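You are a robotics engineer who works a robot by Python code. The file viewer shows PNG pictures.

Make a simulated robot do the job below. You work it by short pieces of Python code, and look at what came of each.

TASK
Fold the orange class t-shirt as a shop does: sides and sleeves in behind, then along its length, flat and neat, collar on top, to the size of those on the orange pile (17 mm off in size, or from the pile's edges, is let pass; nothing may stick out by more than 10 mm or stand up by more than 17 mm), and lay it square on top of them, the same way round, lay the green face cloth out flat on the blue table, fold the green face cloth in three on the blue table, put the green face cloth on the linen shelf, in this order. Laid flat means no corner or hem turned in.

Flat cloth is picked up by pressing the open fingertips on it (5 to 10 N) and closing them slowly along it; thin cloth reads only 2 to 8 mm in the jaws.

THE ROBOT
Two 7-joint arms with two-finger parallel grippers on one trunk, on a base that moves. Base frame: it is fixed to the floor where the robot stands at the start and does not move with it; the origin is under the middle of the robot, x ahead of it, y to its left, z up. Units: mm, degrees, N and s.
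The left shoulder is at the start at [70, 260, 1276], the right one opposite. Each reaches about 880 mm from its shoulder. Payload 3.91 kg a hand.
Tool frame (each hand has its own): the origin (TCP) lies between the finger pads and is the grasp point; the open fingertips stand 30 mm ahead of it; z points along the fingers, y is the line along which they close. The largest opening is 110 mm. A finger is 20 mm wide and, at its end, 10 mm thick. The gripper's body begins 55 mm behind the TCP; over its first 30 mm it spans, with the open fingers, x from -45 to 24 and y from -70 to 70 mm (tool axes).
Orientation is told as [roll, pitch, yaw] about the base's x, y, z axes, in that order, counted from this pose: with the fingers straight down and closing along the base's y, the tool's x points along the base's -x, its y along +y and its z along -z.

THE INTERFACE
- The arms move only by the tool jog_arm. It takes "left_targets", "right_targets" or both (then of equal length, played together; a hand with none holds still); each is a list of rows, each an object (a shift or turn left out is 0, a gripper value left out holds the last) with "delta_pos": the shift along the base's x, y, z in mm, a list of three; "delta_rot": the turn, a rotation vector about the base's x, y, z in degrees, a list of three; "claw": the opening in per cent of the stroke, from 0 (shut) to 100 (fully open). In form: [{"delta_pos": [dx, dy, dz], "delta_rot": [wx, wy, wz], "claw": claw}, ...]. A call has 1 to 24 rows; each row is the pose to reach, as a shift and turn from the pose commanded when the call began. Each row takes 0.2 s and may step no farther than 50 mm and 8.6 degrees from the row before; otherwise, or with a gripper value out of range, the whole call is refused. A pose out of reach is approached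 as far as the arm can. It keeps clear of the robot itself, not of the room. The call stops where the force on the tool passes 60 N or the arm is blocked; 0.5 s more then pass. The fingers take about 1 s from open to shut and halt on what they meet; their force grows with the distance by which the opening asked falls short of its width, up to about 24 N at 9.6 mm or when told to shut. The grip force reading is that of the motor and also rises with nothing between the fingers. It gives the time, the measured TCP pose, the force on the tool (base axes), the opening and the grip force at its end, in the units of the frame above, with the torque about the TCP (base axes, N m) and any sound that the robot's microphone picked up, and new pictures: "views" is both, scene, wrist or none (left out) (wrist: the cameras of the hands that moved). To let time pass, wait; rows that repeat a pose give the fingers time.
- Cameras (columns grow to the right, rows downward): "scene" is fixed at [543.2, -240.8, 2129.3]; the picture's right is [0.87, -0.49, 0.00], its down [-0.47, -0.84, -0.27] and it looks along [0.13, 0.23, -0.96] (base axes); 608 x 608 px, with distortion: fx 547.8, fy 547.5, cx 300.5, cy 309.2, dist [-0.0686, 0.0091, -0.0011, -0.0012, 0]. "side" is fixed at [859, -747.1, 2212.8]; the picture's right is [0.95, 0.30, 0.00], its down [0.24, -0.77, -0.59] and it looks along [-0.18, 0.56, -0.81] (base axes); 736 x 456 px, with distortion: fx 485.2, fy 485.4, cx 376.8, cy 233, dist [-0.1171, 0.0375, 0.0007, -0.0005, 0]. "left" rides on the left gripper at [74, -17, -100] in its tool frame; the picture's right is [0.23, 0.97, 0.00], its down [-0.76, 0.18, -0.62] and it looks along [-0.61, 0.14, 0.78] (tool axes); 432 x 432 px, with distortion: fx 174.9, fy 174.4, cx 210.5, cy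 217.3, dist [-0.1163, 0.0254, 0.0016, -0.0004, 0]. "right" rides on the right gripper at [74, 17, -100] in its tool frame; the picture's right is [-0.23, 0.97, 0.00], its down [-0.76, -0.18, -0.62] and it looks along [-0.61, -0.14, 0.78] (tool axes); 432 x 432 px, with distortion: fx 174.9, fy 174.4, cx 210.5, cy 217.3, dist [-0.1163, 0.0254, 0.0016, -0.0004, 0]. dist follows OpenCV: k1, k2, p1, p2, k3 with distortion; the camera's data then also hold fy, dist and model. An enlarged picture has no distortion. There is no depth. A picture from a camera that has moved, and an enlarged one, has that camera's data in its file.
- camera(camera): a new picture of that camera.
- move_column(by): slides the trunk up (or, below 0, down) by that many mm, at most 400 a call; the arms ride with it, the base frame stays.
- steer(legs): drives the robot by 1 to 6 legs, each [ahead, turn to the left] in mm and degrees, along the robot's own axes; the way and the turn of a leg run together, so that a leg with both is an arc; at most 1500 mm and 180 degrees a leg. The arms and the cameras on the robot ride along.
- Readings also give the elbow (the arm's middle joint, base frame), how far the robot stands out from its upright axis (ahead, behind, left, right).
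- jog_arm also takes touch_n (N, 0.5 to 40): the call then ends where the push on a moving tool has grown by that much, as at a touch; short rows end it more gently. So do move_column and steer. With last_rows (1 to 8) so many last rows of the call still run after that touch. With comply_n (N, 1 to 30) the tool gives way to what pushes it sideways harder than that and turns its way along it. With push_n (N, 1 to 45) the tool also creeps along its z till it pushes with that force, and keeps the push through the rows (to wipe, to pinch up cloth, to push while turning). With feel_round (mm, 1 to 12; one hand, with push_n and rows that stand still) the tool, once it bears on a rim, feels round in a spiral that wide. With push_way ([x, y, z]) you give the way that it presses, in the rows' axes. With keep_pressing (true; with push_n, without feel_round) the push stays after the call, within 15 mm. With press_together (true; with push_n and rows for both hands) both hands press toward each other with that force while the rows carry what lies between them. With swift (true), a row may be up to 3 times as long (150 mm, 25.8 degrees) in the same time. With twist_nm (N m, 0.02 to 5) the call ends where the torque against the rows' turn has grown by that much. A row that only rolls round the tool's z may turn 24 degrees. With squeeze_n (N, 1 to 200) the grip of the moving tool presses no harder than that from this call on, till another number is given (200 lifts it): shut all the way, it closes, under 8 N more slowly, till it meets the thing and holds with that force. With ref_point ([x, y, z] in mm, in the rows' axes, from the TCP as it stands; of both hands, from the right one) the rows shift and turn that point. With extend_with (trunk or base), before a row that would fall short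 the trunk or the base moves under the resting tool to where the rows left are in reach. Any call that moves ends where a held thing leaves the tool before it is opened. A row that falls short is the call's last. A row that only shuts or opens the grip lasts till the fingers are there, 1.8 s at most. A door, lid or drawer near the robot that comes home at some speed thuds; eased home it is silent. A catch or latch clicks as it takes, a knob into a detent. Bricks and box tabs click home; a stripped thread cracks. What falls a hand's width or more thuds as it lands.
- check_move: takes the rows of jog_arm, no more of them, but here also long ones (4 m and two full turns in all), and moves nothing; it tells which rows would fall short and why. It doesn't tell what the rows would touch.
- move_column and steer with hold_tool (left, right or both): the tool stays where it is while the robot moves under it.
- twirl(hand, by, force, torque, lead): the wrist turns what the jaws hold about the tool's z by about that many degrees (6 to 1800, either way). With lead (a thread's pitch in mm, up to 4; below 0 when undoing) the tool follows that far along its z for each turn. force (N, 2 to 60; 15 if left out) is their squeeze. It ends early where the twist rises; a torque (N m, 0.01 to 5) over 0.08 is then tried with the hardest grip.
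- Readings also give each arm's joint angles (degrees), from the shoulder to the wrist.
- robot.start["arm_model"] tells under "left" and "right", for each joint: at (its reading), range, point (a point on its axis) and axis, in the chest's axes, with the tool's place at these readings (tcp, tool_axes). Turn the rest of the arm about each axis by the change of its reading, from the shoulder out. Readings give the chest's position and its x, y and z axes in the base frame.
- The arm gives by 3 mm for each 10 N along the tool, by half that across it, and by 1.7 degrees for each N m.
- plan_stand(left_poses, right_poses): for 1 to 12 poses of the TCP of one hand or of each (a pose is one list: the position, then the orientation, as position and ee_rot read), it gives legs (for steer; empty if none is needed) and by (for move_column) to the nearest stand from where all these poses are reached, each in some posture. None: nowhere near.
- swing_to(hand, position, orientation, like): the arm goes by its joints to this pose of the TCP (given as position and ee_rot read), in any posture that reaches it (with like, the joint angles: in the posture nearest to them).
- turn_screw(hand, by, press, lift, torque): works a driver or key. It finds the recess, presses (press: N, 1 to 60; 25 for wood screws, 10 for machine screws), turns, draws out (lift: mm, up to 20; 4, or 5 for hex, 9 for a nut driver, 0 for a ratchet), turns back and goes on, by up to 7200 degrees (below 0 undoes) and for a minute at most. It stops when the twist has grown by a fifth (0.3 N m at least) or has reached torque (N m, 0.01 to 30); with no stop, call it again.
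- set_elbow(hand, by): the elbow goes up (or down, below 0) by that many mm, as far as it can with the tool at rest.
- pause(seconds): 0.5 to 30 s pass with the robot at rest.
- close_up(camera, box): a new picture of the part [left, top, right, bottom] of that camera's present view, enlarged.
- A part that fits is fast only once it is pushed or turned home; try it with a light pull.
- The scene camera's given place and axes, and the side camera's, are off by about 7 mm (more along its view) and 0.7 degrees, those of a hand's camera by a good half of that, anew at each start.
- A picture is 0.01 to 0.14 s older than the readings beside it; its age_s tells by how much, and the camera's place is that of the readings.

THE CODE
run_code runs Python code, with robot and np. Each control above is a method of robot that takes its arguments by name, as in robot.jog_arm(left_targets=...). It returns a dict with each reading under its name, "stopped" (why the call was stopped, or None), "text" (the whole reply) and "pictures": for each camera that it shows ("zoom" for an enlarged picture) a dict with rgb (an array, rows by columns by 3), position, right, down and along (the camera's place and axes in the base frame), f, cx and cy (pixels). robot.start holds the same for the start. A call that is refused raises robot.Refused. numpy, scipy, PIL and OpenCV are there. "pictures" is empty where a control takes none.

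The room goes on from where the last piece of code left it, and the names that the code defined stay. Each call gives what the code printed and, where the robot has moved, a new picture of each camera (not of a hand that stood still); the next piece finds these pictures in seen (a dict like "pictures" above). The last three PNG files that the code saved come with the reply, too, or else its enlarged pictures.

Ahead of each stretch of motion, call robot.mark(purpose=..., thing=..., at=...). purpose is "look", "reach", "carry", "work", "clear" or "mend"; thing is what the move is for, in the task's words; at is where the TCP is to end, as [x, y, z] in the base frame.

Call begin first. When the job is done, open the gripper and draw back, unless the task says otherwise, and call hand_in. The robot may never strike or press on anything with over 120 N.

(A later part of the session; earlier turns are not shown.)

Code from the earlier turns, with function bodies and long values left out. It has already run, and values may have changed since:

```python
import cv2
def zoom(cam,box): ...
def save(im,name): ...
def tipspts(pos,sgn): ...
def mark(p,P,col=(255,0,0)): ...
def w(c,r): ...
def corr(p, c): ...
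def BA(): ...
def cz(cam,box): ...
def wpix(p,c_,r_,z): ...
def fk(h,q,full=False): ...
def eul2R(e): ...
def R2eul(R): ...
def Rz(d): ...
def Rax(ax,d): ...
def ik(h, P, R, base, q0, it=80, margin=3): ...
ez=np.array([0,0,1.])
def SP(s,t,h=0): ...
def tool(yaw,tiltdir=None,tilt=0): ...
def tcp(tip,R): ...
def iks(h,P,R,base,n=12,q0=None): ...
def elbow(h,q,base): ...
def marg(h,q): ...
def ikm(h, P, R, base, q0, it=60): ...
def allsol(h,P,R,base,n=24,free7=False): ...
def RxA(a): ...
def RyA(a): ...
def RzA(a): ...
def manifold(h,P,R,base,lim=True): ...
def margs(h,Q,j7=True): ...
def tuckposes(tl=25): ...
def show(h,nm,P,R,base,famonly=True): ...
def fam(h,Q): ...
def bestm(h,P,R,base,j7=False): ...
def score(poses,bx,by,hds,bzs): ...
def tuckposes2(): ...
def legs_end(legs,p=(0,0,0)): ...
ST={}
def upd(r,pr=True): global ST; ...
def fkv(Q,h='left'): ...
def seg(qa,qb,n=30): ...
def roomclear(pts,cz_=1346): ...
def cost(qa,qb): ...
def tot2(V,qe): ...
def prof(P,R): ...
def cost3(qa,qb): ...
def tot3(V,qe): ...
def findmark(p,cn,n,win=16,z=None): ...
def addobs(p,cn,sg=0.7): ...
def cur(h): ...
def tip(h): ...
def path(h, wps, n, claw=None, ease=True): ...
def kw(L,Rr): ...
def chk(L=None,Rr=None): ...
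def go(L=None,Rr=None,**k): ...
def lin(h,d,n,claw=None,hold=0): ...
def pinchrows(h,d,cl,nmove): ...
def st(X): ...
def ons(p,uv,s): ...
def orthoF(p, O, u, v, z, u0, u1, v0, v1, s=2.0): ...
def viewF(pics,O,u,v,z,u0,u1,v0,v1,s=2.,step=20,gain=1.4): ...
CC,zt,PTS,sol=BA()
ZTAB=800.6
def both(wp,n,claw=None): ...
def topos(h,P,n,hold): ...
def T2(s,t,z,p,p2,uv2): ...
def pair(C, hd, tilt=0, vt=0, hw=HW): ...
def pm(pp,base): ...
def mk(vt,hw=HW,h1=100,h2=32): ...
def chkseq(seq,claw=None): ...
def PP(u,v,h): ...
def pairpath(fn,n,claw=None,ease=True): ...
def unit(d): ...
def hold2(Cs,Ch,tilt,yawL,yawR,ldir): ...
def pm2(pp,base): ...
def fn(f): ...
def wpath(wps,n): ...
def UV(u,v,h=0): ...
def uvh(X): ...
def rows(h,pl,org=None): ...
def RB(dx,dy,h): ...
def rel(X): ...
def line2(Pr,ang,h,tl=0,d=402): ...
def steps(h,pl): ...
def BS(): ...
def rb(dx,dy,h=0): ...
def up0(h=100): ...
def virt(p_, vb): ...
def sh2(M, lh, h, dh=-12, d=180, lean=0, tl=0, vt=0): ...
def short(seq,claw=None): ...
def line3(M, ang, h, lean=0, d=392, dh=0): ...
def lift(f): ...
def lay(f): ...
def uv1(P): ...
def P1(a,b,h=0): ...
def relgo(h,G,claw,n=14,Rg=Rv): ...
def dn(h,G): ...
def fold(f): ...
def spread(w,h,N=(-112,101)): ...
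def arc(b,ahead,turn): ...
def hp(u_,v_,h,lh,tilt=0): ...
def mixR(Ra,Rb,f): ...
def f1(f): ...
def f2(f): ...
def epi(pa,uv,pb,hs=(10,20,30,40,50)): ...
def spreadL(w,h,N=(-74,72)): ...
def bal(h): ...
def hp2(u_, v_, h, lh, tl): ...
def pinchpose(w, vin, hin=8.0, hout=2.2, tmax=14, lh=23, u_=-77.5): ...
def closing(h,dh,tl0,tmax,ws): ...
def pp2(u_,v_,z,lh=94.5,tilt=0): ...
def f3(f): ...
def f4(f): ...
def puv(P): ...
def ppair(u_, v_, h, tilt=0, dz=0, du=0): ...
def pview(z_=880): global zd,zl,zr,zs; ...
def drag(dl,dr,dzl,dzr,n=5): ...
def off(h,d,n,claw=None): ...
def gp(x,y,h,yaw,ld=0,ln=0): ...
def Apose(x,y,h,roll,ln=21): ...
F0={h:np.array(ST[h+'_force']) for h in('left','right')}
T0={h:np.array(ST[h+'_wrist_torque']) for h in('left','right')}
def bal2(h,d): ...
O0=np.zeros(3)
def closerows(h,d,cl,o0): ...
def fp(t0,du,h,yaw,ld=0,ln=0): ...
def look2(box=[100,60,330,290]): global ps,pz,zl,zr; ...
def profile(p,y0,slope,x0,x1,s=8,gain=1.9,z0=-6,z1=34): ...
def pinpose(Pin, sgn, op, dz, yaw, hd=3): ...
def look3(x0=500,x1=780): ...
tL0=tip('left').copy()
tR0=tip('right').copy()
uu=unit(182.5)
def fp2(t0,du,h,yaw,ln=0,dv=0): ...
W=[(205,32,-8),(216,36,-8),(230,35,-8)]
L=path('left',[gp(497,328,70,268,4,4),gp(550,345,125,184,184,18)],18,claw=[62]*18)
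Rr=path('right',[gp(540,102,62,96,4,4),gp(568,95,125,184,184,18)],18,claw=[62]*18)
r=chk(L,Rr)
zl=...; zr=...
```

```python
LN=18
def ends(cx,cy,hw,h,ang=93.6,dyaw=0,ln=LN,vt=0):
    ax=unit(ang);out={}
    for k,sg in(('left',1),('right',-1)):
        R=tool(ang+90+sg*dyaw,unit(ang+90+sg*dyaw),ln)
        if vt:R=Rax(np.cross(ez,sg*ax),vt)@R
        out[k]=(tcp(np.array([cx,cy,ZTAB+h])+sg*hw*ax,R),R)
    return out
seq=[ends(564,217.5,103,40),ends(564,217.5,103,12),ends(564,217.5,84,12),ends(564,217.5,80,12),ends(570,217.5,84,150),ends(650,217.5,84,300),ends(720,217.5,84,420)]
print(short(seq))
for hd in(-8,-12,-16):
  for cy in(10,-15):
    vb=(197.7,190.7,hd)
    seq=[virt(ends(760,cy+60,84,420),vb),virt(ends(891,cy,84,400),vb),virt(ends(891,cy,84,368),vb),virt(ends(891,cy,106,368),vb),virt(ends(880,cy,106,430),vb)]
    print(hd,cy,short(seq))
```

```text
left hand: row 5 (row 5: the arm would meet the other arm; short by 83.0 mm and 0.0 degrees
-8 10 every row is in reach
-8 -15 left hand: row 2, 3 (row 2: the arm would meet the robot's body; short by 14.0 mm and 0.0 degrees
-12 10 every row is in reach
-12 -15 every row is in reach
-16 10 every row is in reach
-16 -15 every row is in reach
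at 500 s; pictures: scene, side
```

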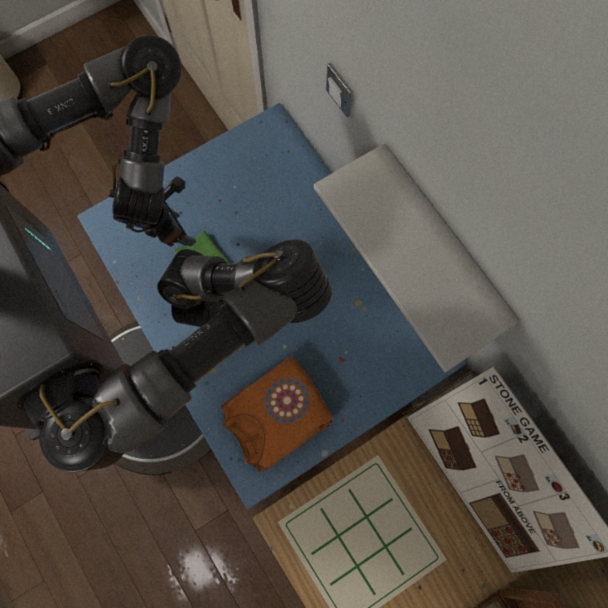

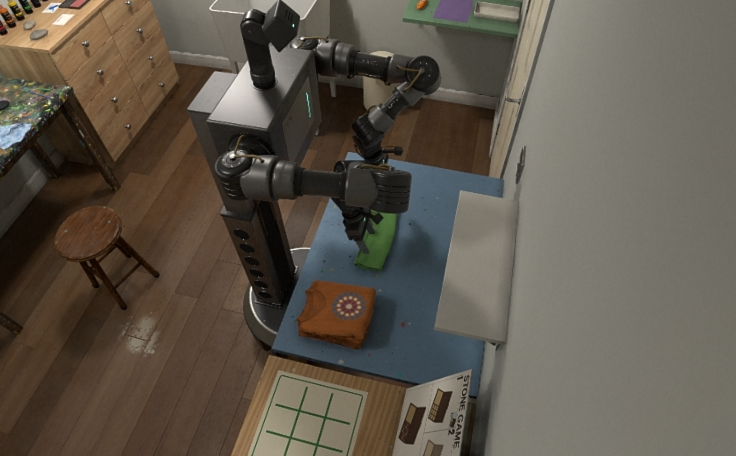

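```python
pre=[ends(564,217.5,103,40),ends(564,217.5,103,12),ends(564,217.5,84,12)]
for W in ([(575,217,50),(620,215,110),(680,210,200),(715,205,300),(730,200,420)],[(600,217,45),(660,215,100),(710,210,200),(725,205,300),(735,200,420)]):
    f=wpath([(564,217.5,12)]+W,0)
    seq=pre+[ends(*f(t)[:2],84,f(t)[2]) for t in np.linspace(0,1,19)[1:]]
    print(short(seq))
```

```text
every row is in reach
every row is in reach
at 500 s; pictures: scene, side
```

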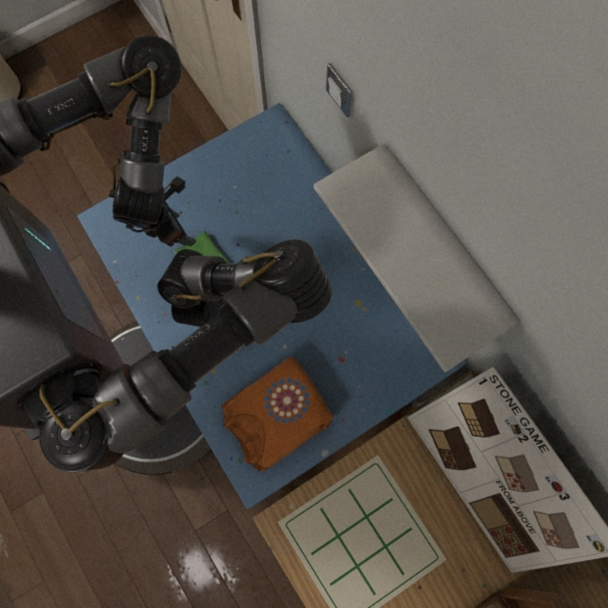

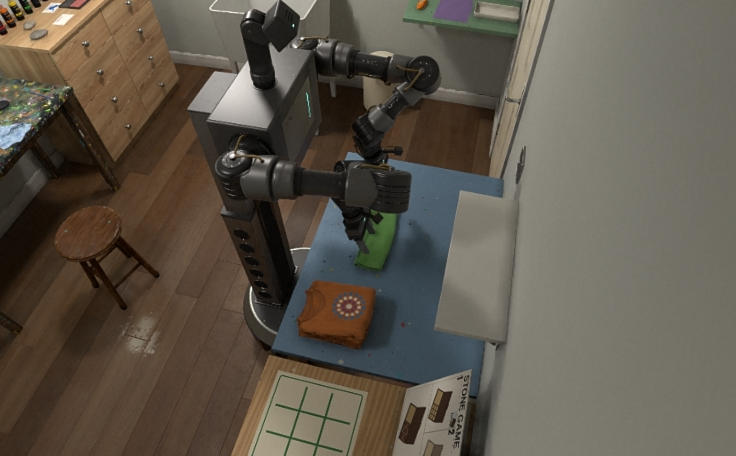

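```python
for h in('left','right'):F0[h]=np.array(ST[h+'_force']);T0[h]=np.array(ST[h+'_wrist_torque'])
robot.mark(purpose='reach',thing='green face cloth',at=[548,319,842])
L=path('left',[gp(556,323,50,186,186,LN),gp(557,320,18,186.5,186.5,LN)],9,claw=(62,51))
Rr=path('right',[gp(571,112,50,182.5,182.5,LN),gp(571,115,18,182,182,LN)],9,claw=(62,51))
r=chk(L,Rr)
go(L,Rr)
go(lin('left',[0,0,0],1,claw=[51]*5,hold=4),lin('right',[0,0,0],1,claw=[51]*5,hold=4),push_n=9,push_way=[0,0,-1])
for h in('left','right'):print(tip(h)-[0,0,ZTAB],bal2(h,unit(94)))
zl=cz('left',[110,70,370,330]);zr=cz('right',[60,70,320,330])
save(np.clip(np.hstack([cv2.resize(zl['rgb'],None,fx=1.5,fy=1.5)*1.8,cv2.resize(zr['rgb'],None,fx=1.5,fy=1.5)*2.2]),0,255).astype(np.uint8),'v1.png')
```

```text
every row is in reach
left [547.7, 318.9, 847.4] [0.1, 17.9, -173.9] F [0.3, 0.0, 0.4] open 53.8 g 0.1 q [77.4, 1.4, -131.4, 117.0, -66.7, -45.4, 29.9]
right [561.6, 114.6, 847.1] [0.1, 17.9, -177.5] F [0.4, 0.2, 0.5] open 55.7 g 0.1 q [77.9, -0.3, -132.0, 116.2, -65.9, -44.5, 29.6]
t 503.0 base [197.7, 190.7, 3.7] chest [195.7, 188.5, 1324.1]
left [547.7, 319.1, 841.0] [0.1, 18.0, -173.9] F [0.4, 0.3, 6.3] open 56.3 g 0.0 q [76.5, 1.7, -131.6, 115.8, -65.7, -45.9, 28.3]
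right [561.5, 114.6, 841.1] [0.1, 18.0, -177.5] F [0.8, 0.0, 5.8] open 55.7 g 0.1 q [77.0, -0.1, -132.2, 115.1, -65.1, -45.0, 28.3]
t 504.4 base [197.7, 190.7, 3.7] chest [194.9, 188.7, 1324.2]
[556.9 320.   11.9] (array([0.2, 0.3, 6.1]), 6.7)
[570.8 115.   12. ] (array([0.9, 0.1, 5.7]), -4.5)
at 504 s; pictures: scene, right, left, side, v1.png
```

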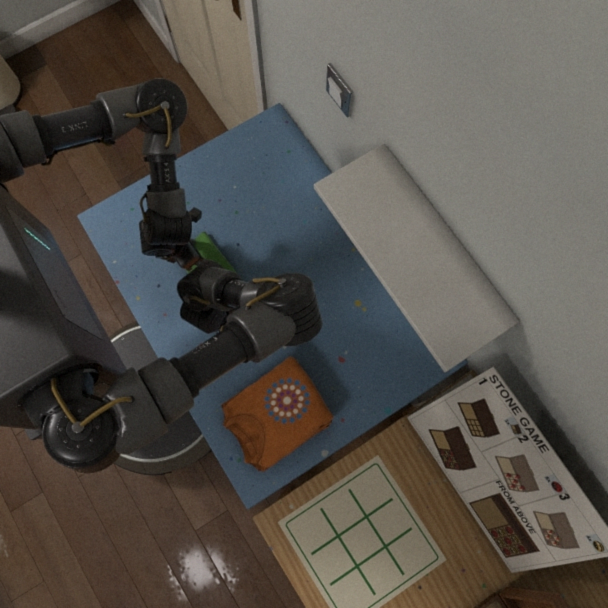

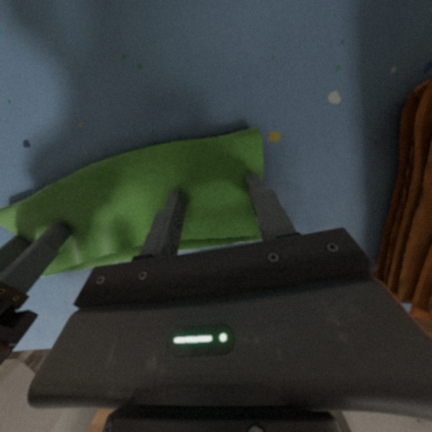

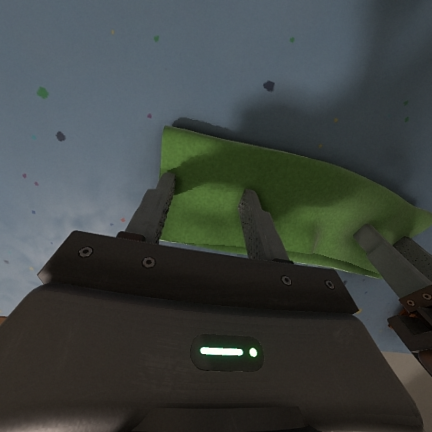

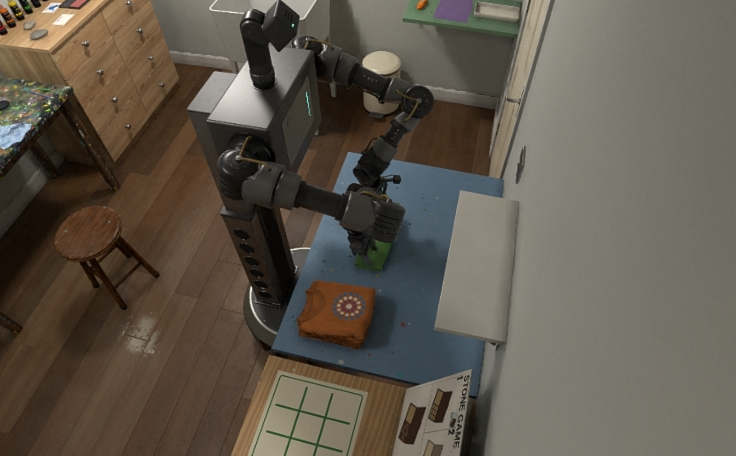

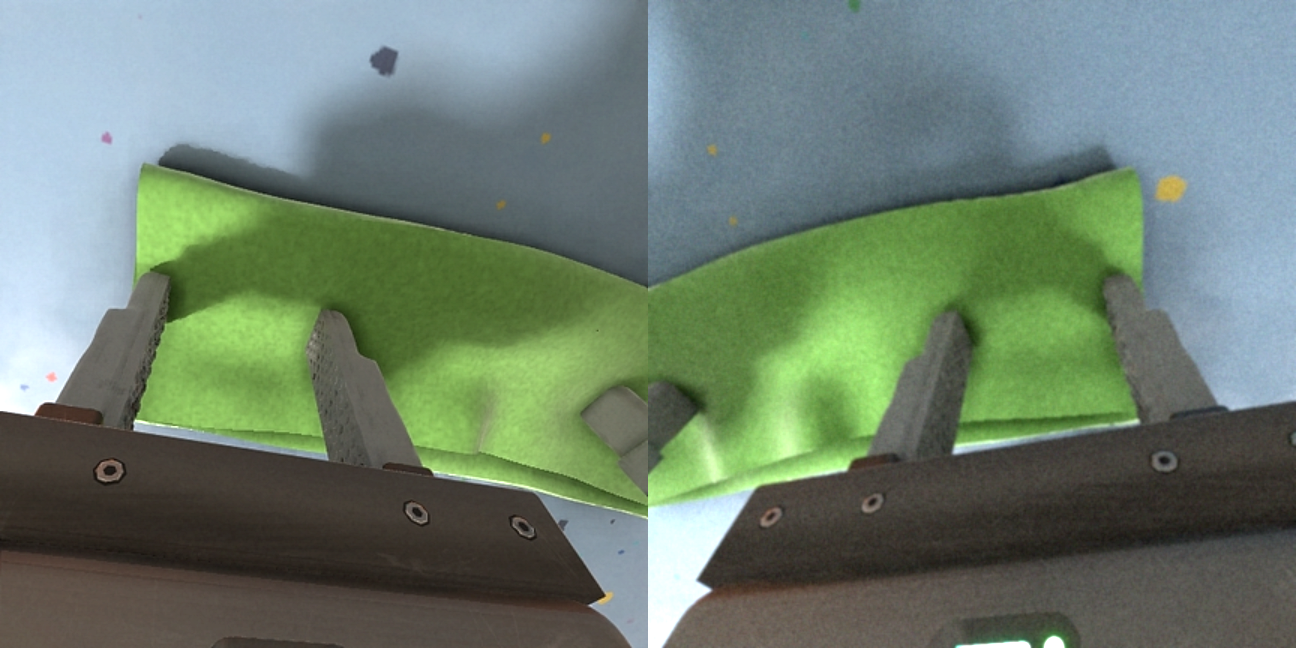

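```python
robot.mark(purpose='work',thing='green face cloth',at=[550,300,841])
cl=[51]+list(np.arange(47,10,-4))+[6,0,0,0]
def closerows2(h,d,cl,o0,omin):
    P,R=cur(h);return [(P+np.array(d)*(o0-max(c*1.1,omin))/2,R,c) for c in cl]
go(closerows2('left',-0.92*unit(96.5),cl,56.1,15),closerows2('right',0.92*unit(92),cl,56.1,15),push_n=10,push_way=[0,0,-1])
print(tip('left'),tip('right'))
zl=cz('left',[110,70,370,330]);zr=cz('right',[60,70,320,330])
save(np.clip(np.hstack([cv2.resize(zl['rgb'],None,fx=1.5,fy=1.5)*1.8,cv2.resize(zr['rgb'],None,fx=1.5,fy=1.5)*2.2]),0,255).astype(np.uint8),'v1.png')
ps=cz('side',[345,225,405,280]);save(np.clip(ps['rgb']*1.7,0,255).astype(np.uint8),'v2.png')
```

```text
left [549.3, 300.6, 840.8] [0.1, 18.4, -173.8] F [0.4, 0.6, 9.5] open 14.6 g 24.3 q [76.0, -1.0, -130.5, 113.8, -67.4, -44.8, 30.1]
right [559.8, 133.3, 840.2] [0.1, 18.2, -177.9] F [-0.4, -0.2, 9.3] open 12.9 g 23.5 q [76.4, -2.7, -131.0, 112.9, -66.7, -43.6, 30.0]
t 508.2 base [197.7, 190.7, 3.7] chest [194.1, 188.7, 1324.1]
[558.7 301.6 812.3] [569.2 133.6 811.7]
at 508 s; pictures: scene, right, left, side, v1.png, v2.png
```

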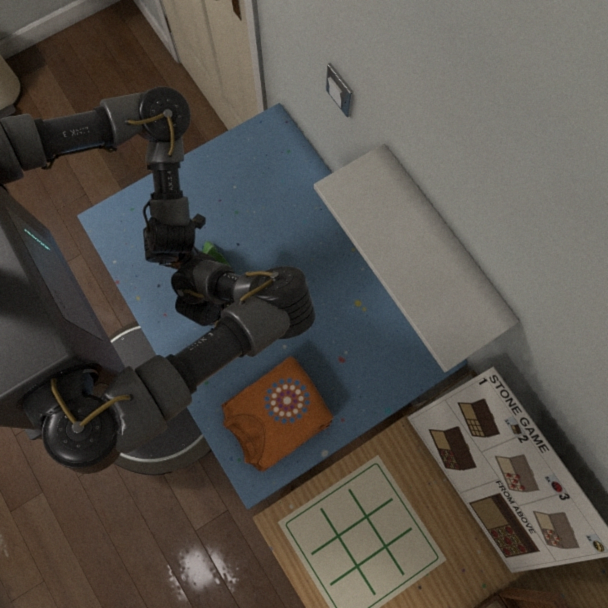

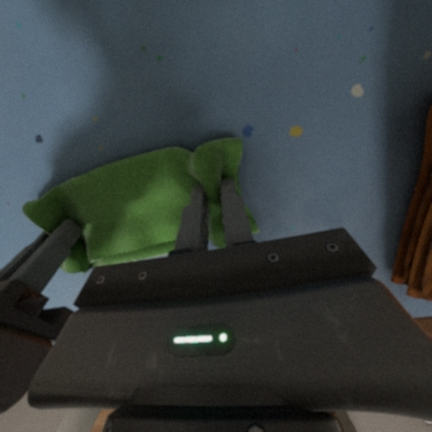

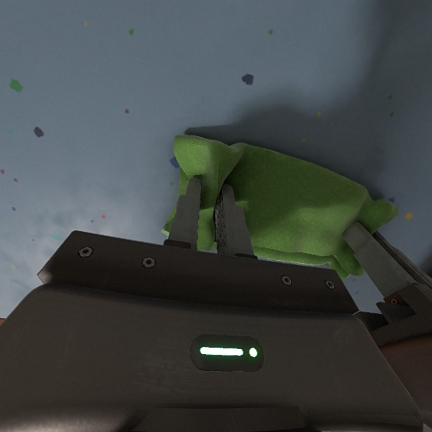

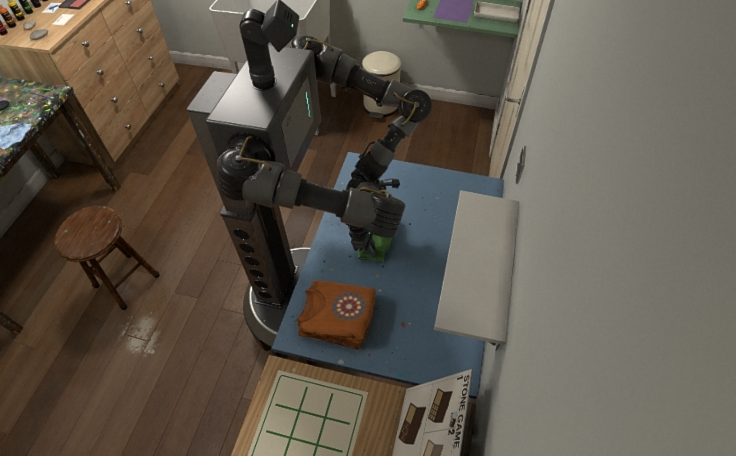

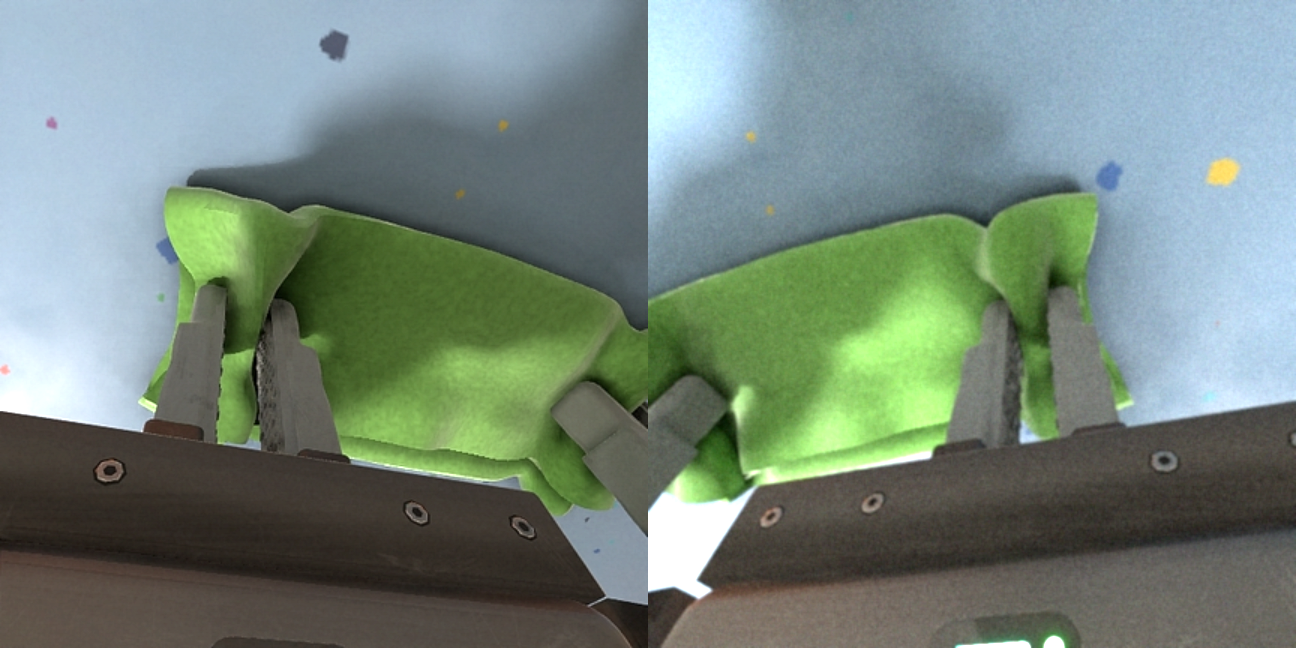

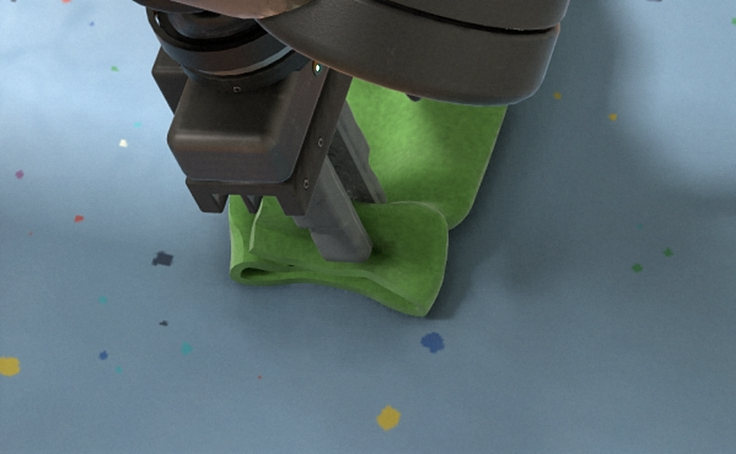

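```python
robot.mark(purpose='carry',thing='green face cloth',at=[620,298,940])
f=wpath([(564,217.5,12),(572,217,48),(620,215,110)],0)
v=np.minimum(1,np.minimum(np.arange(9)+1,9-np.arange(9))/2.5);tt=np.cumsum(v)/v.sum()
seq=[ends(*f(t)[:2],84.2,f(t)[2],dyaw=2*(1-t)+0.5*t,ang=93.6) for t in tt]
L=[(p_['left'][0],p_['left'][1],0) for p_ in seq];Rr=[(p_['right'][0],p_['right'][1],0) for p_ in seq]
print(steps('left',L),steps('right',Rr))
r=chk(L,Rr)
if 'every row' in r['text']:
    go(L,Rr)
    zl=cz('left',[110,70,370,330]);zr=cz('right',[60,70,320,330])
    save(np.clip(np.hstack([cv2.resize(zl['rgb'],None,fx=1.5,fy=1.5)*1.8,cv2.resize(zr['rgb'],None,fx=1.5,fy=1.5)*2.2]),0,255).astype(np.uint8),'v1.png')
    ps=cz('side',[355,200,435,270]);save(np.clip(ps['rgb']*1.7,0,255).astype(np.uint8),'v2.png')
```

```text
(np.float64(16.2), np.float64(0.8)) (np.float64(16.2), np.float64(0.4))
every row is in reach
left [605.9, 297.9, 935.5] [0.0, 17.6, -175.8] F [0.3, -1.5, -0.2] open 13.2 g 21.4 q [90.0, 2.9, -122.0, 118.9, -69.1, -31.0, 25.7]
right [616.7, 130.7, 935.4] [-0.5, 17.7, -177.1] F [-0.1, 1.6, -0.1] open 12.3 g 22.1 q [90.7, 3.3, -123.3, 119.7, -67.4, -31.5, 25.9]
t 510.4 base [197.7, 190.7, 3.7] chest [195.5, 188.9, 1323.1]
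at 510 s; pictures: scene, right, left, side, v1.png, v2.png
```

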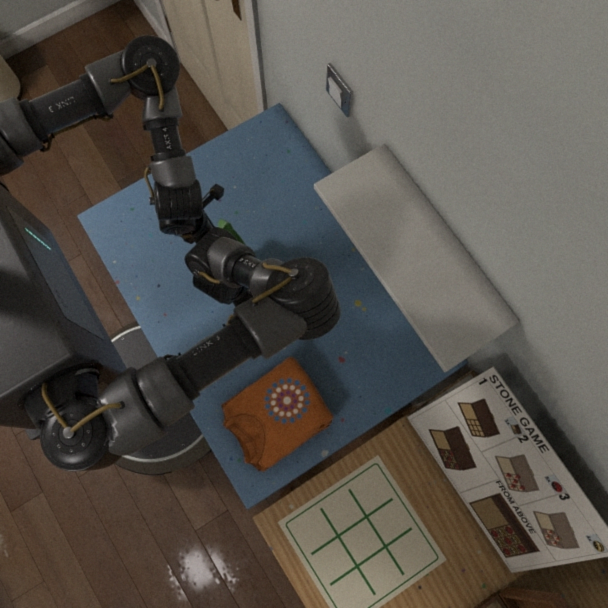

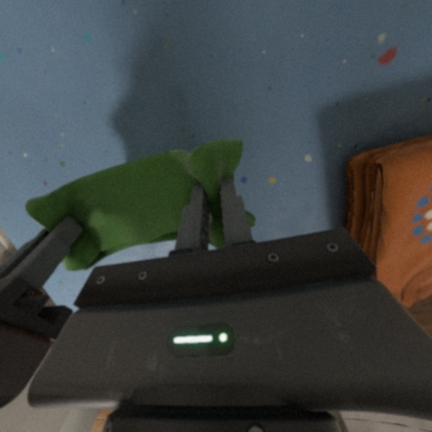

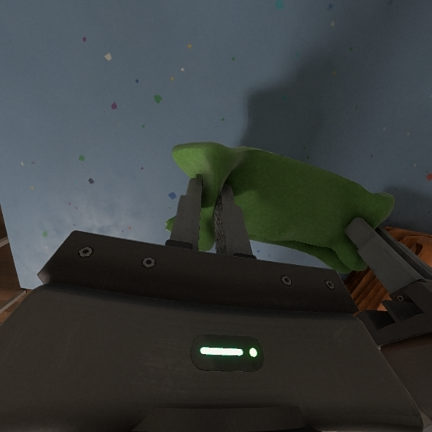

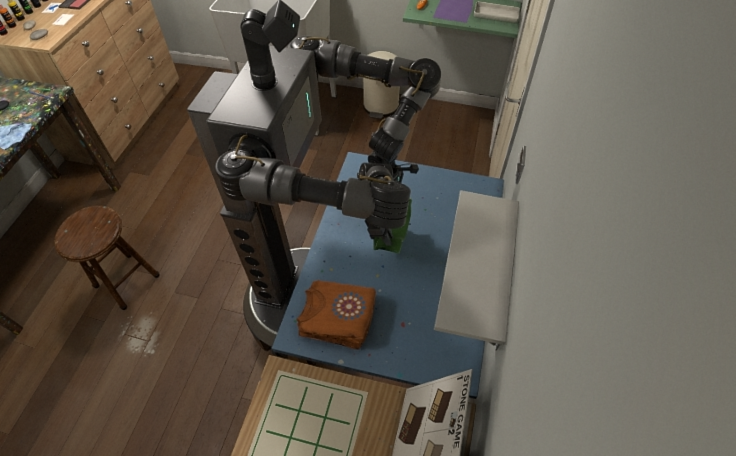

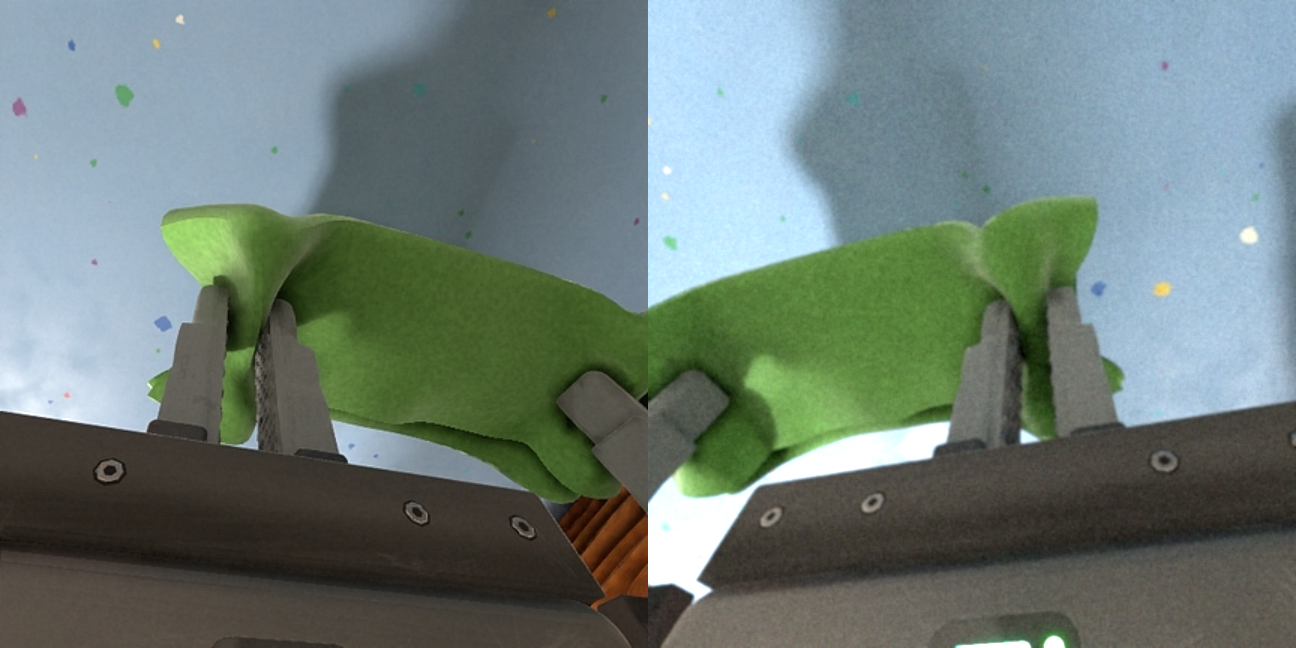

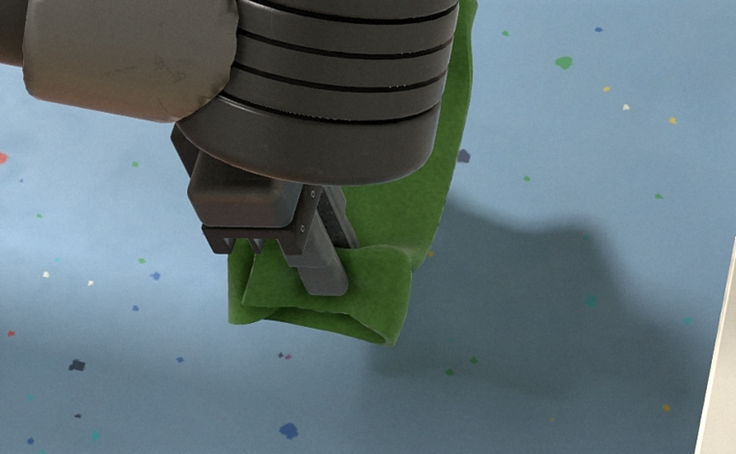

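```python
robot.mark(purpose='carry',thing='green face cloth',at=[700,137,1250])
f=wpath([(616,215,107),(675,211,200),(715,205,310),(735,200,420)],0)
n=14;v=np.minimum(1,np.minimum(np.arange(n)+1,n-np.arange(n))/2.5);tt=np.cumsum(v)/v.sum()
seq=[ends(*f(t)[:2],83,f(t)[2],dyaw=0.5,ang=93.6+14*t) for t in tt]
L=[(p_['left'][0],p_['left'][1],0) for p_ in seq];Rr=[(p_['right'][0],p_['right'][1],0) for p_ in seq]
print(steps('left',L),steps('right',Rr))
r=chk(L,Rr)
if 'every row' not in r['text']:
    seq=[ends(*f(t)[:2],83,f(t)[2],dyaw=0.5,ang=93.6) for t in tt]
    L=[(p_['left'][0],p_['left'][1],0) for p_ in seq];Rr=[(p_['right'][0],p_['right'][1],0) for p_ in seq]
    r=chk(L,Rr)
if 'every row' in r['text']:
    go(L,Rr)
    if not ST['stopped'] and min(ST['left_opening'],ST['right_opening'])>8:
        upd(robot.steer(legs=[[0,-15.5]]))
    print(tip('left'),tip('right'))
    pll=corr(robot.camera(camera='left')['pictures']['left'],CC['left']);prr=corr(robot.camera(camera='right')['pictures']['right'],CC['right'])
    pz=cz('scene',[290,130,540,380])
    a_=viewF([pll],O0,unit(0),unit(-90),1157.5,760,1040,-240,280,s=1.6,step=20,gain=1.5)
    b_=viewF([prr],O0,unit(0),unit(-90),1157.5,760,1040,-240,280,s=1.6,step=20,gain=1.5)
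    save(np.vstack([a_,b_]),'v3.png')
    save(viewF([pz],O0,unit(0),unit(-90),1157.5,760,1040,-240,280,s=1.6,step=20,gain=1.3),'v1.png')
```

```text
(np.float64(27.3), np.float64(1.1)) (np.float64(28.5), np.float64(1.1))
every row is in reach
left [701.5, 276.4, 1249.4] [0.2, 17.8, -161.9] F [0.9, -1.1, 0.0] open 12.9 g 21.4 q [131.6, 3.8, -111.8, 104.7, -68.9, 19.1, 22.7]
right [751.9, 118.3, 1248.8] [0.1, 18.0, -163.2] F [0.3, 0.8, -0.4] open 12.3 g 21.7 q [124.3, 17.4, -106.1, 103.7, -71.6, 13.1, -15.8]
t 513.7 base [197.7, 190.7, 3.7] chest [196.2, 188.7, 1324.2]
left [706.9, 137.4, 1249.2] [0.2, 18.0, -177.2] F [0.5, -1.1, 0.1] open 12.9 g 21.7 q [131.6, 3.6, -111.7, 104.7, -69.1, 18.9, 23.2]
right [712.2, -27.9, 1249.3] [0.2, 18.0, -178.4] F [0.3, 0.9, 0.0] open 12.3 g 21.9 q [124.3, 17.4, -106.0, 103.7, -71.5, 13.1, -16.3]
t 515.2 base [197.0, 190.4, -11.9] chest [196.7, 190.1, 1324.2]
[ 716.2  137.7 1220.7] [ 721.5  -27.7 1220.8]
at 515 s; pictures: scene, right, left, side, v3.png, v1.png
```

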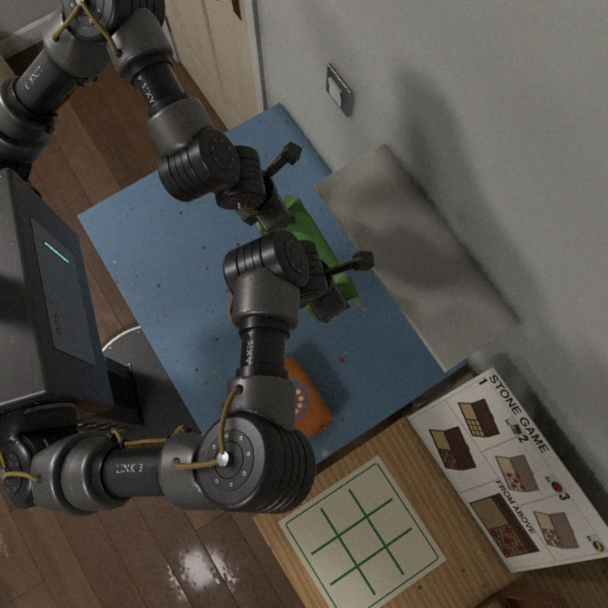

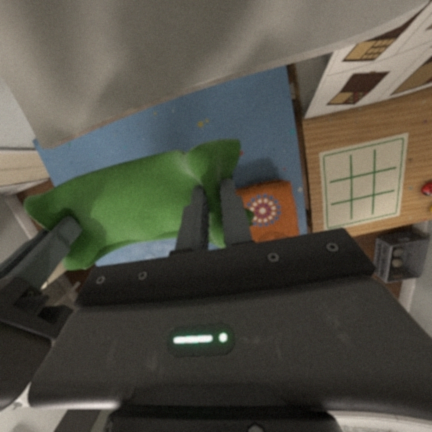

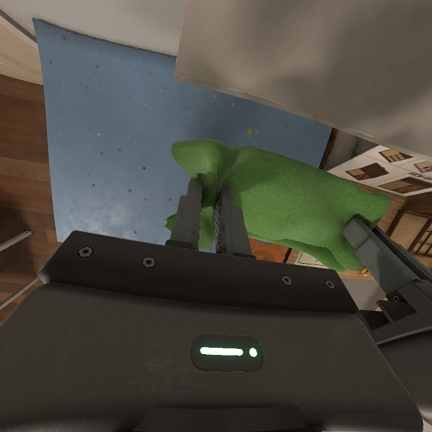

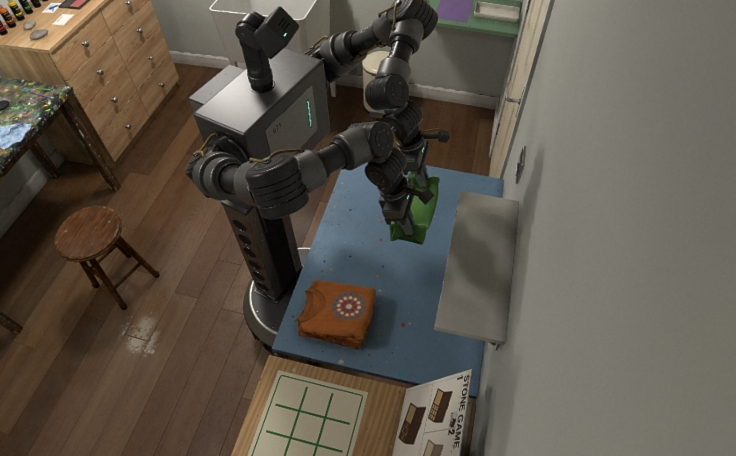

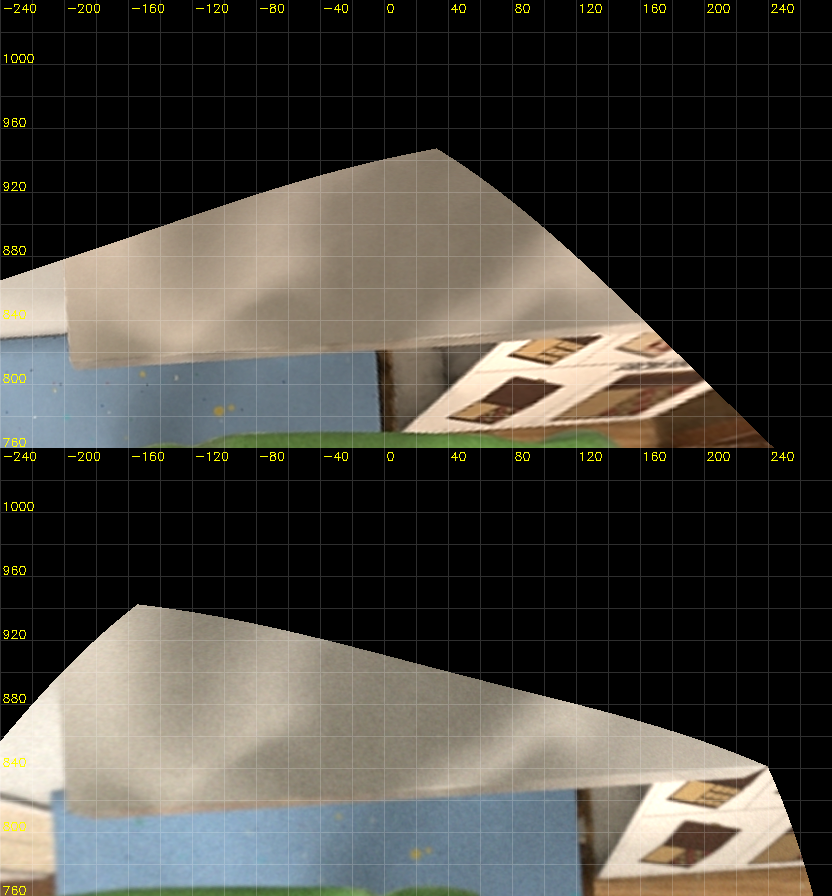

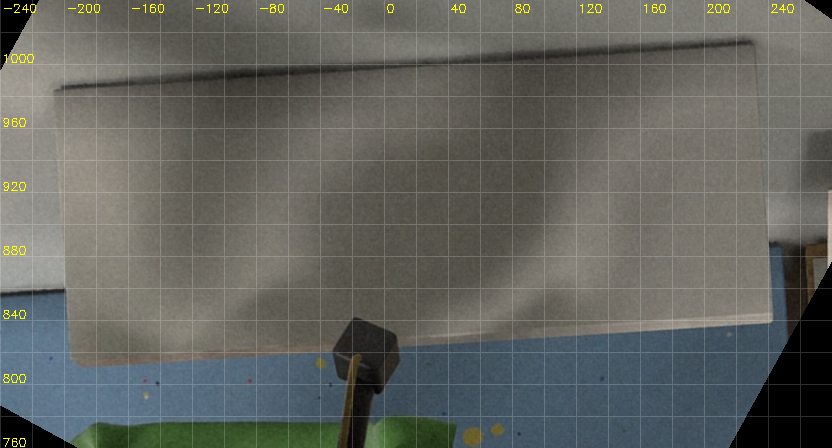

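```python
for h in('left','right'):F0[h]=np.array(ST[h+'_force']);T0[h]=np.array(ST[h+'_wrist_torque'])
f=wpath([(718.8,55,420),(800,22,421),(875,-4,416),(903,-10,400),(906,-10,377)],0)
n=16;v=np.minimum(1,np.minimum(np.arange(n)+1,n-np.arange(n))/3.);tt=np.cumsum(v)/v.sum()
seq=[ends(*f(t)[:2],83,f(t)[2],dyaw=0.5,ang=92+1.8*t) for t in tt]
print(short(seq+[ends(906,-10,83,365,ang=93.8),ends(906,-10,108,365,ang=93.8),ends(900,-10,110,420,ang=93.8)]))
L=[(p_['left'][0],p_['left'][1],0) for p_ in seq];Rr=[(p_['right'][0],p_['right'][1],0) for p_ in seq]
print(steps('left',L),steps('right',Rr))
r=chk(L,Rr)
if 'every row' in r['text']:
    robot.mark(purpose='carry',thing='green face cloth',at=[891,72,1199])
    go(L,Rr)
    print(tip('left'),tip('right'))
    zl=cz('left',[110,70,370,330]);zr=cz('right',[60,70,320,330])
    save(np.clip(np.hstack([cv2.resize(zl['rgb'],None,fx=1.5,fy=1.5)*1.5,cv2.resize(zr['rgb'],None,fx=1.5,fy=1.5)*1.8]),0,255).astype(np.uint8),'v1.png')
    ps=cz('side',[420,190,540,340]);save(np.clip(ps['rgb']*1.3,0,255).astype(np.uint8),'v2.png')
```

```text
every row is in reach
(np.float64(17.8), np.float64(0.3)) (np.float64(18.1), np.float64(0.2))
every row is in reach
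left [890.1, 70.6, 1207.8] [0.0, 17.9, -175.6] F [0.6, -1.1, 1.1] open 12.9 g 21.4 q [114.2, -18.0, -138.2, 39.6, -63.7, 39.4, -11.2]
right [901.3, -94.4, 1206.7] [-0.2, 18.0, -177.0] F [0.4, 0.4, 0.9] open 12.0 g 21.2 q [111.5, -1.7, -130.5, 40.2, -59.9, 35.9, -53.6]
t 518.9 base [197.0, 190.4, -11.9] chest [195.4, 188.7, 1324.6]
[ 899.3   71.3 1179.3] [ 910.6  -93.8 1178.2]
at 519 s; pictures: scene, right, left, side, v1.png, v2.png
```

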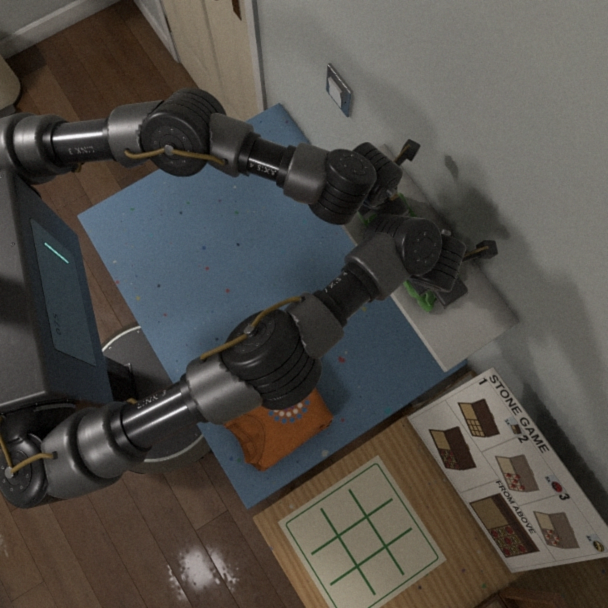

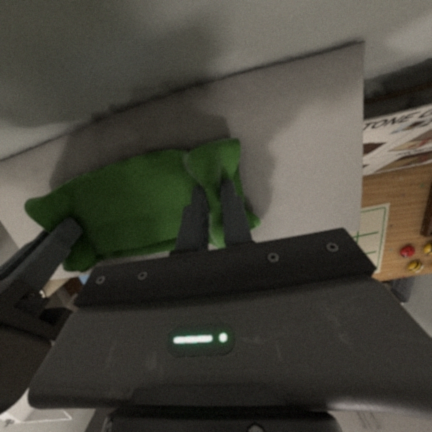

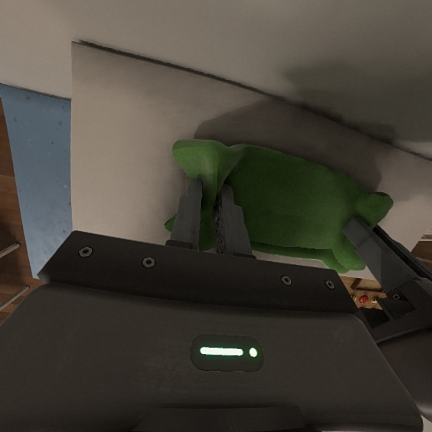

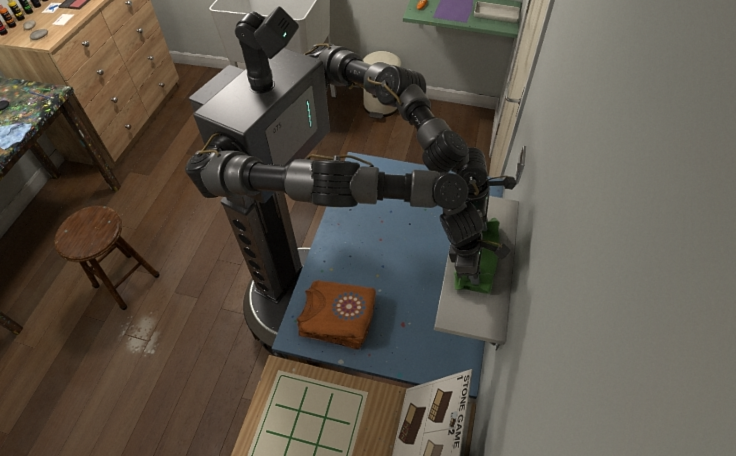

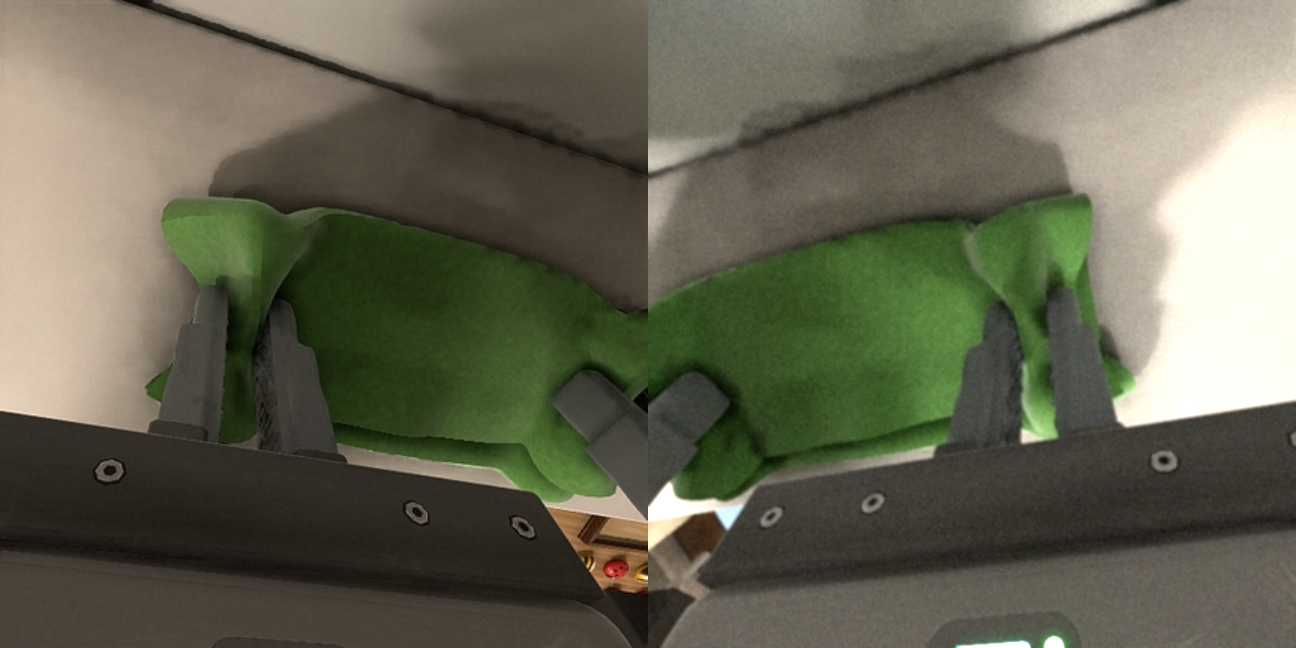

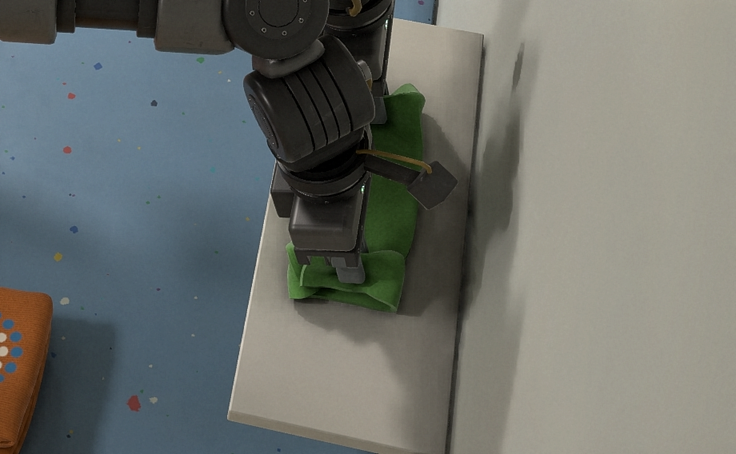

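```python
robot.mark(purpose='work',thing='green face cloth',at=[889,95,1198])
go(lin('left',[0,0,-2],1,claw=[0]*6,hold=5),lin('right',[0,0,-2],1,claw=[0]*6,hold=5),push_n=6,push_way=[0,0,-1])
for h in('left','right'):print(tip(h),bal2(h,unit(94)))
```

```text
left [889.8, 70.9, 1205.9] [0.0, 18.0, -175.6] F [0.3, -0.5, 5.4] open 12.9 g 20.8 q [113.9, -17.8, -138.0, 39.8, -63.6, 39.0, -11.1]
right [900.6, -94.3, 1200.6] [-0.2, 18.1, -177.0] F [-0.2, -0.6, 4.0] open 12.0 g 21.4 q [110.9, -1.4, -130.0, 40.8, -59.6, 34.9, -53.4]
t 520.6 base [197.0, 190.4, -11.9] chest [194.5, 188.7, 1324.6]
[ 899.    71.6 1177.4] (array([-0.2,  0.6,  5.3]), -0.6)
[ 909.9  -93.7 1172.1] (array([-0.5, -1.5,  4. ]), 6.2)
at 521 s; pictures: scene, right, side
```

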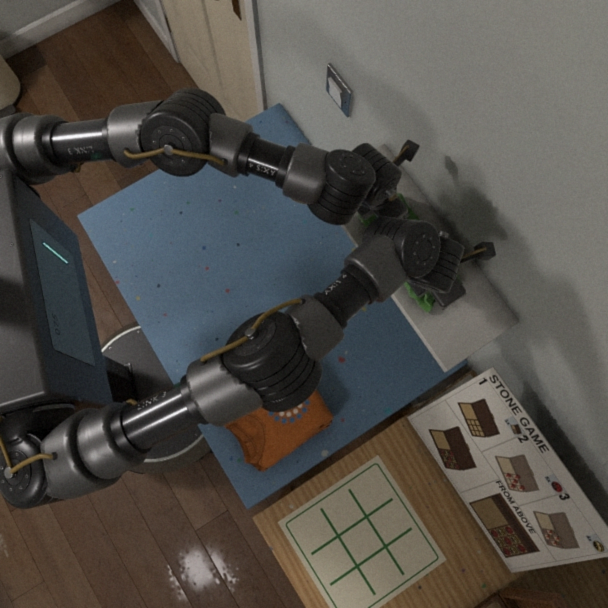

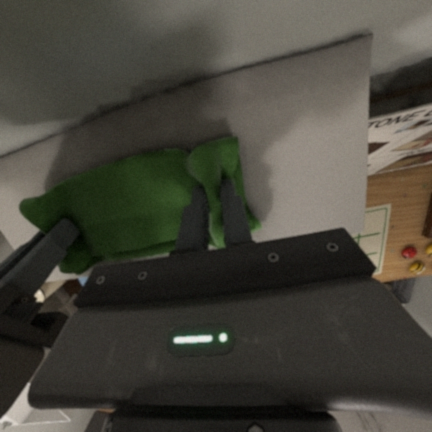

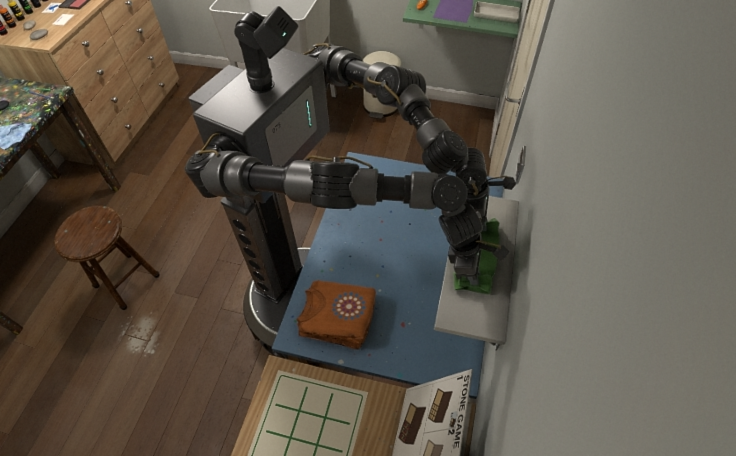

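```python
PL,RL=cur('left');PR,RR_=cur('right')
cl=[16,21,26,31,36,41,46,50,53,53]
L=[(PL+unit(94.3)*(c*1.1-13)/2*1.03,RL,c) for c in cl];Rr=[(PR-unit(93.3)*(c*1.1-13)/2*1.03,RR_,c) for c in cl]
go(L,Rr,push_n=5,push_way=[0,0,-1])
for h in('left','right'):print(tip(h),bal2(h,unit(94)))
zl=cz('left',[110,70,370,330]);zr=cz('right',[60,70,320,330])
save(np.clip(np.hstack([cv2.resize(zl['rgb'],None,fx=1.5,fy=1.5)*1.9,cv2.resize(zr['rgb'],None,fx=1.5,fy=1.5)*2.2]),0,255).astype(np.uint8),'v1.png')
ps=cz('side',[420,190,540,340]);save(np.clip(ps['rgb']*1.5,0,255).astype(np.uint8),'v2.png')
```

```text
left [887.7, 93.8, 1199.9] [0.3, 18.4, -175.7] F [0.8, -1.6, 3.5] open 58.2 g 0.1 q [115.6, -11.4, -131.8, 50.5, -63.7, 30.5, -9.0]
right [902.3, -117.1, 1199.1] [-0.2, 18.3, -176.8] F [-0.1, 1.5, 4.2] open 58.0 g 0.1 q [110.7, 0.5, -130.9, 40.5, -58.6, 35.4, -55.2]
t 523.3 base [197.0, 190.4, -11.9] chest [194.9, 188.9, 1324.6]
[ 897.2   94.4 1171.4] (array([ 0.3, -0.5,  3.4]), -6.9)
[ 911.7 -116.5 1170.6] (array([-0.4,  0.6,  4.2]), -7.1)
at 524 s; pictures: scene, right, left, side, v1.png, v2.png
```

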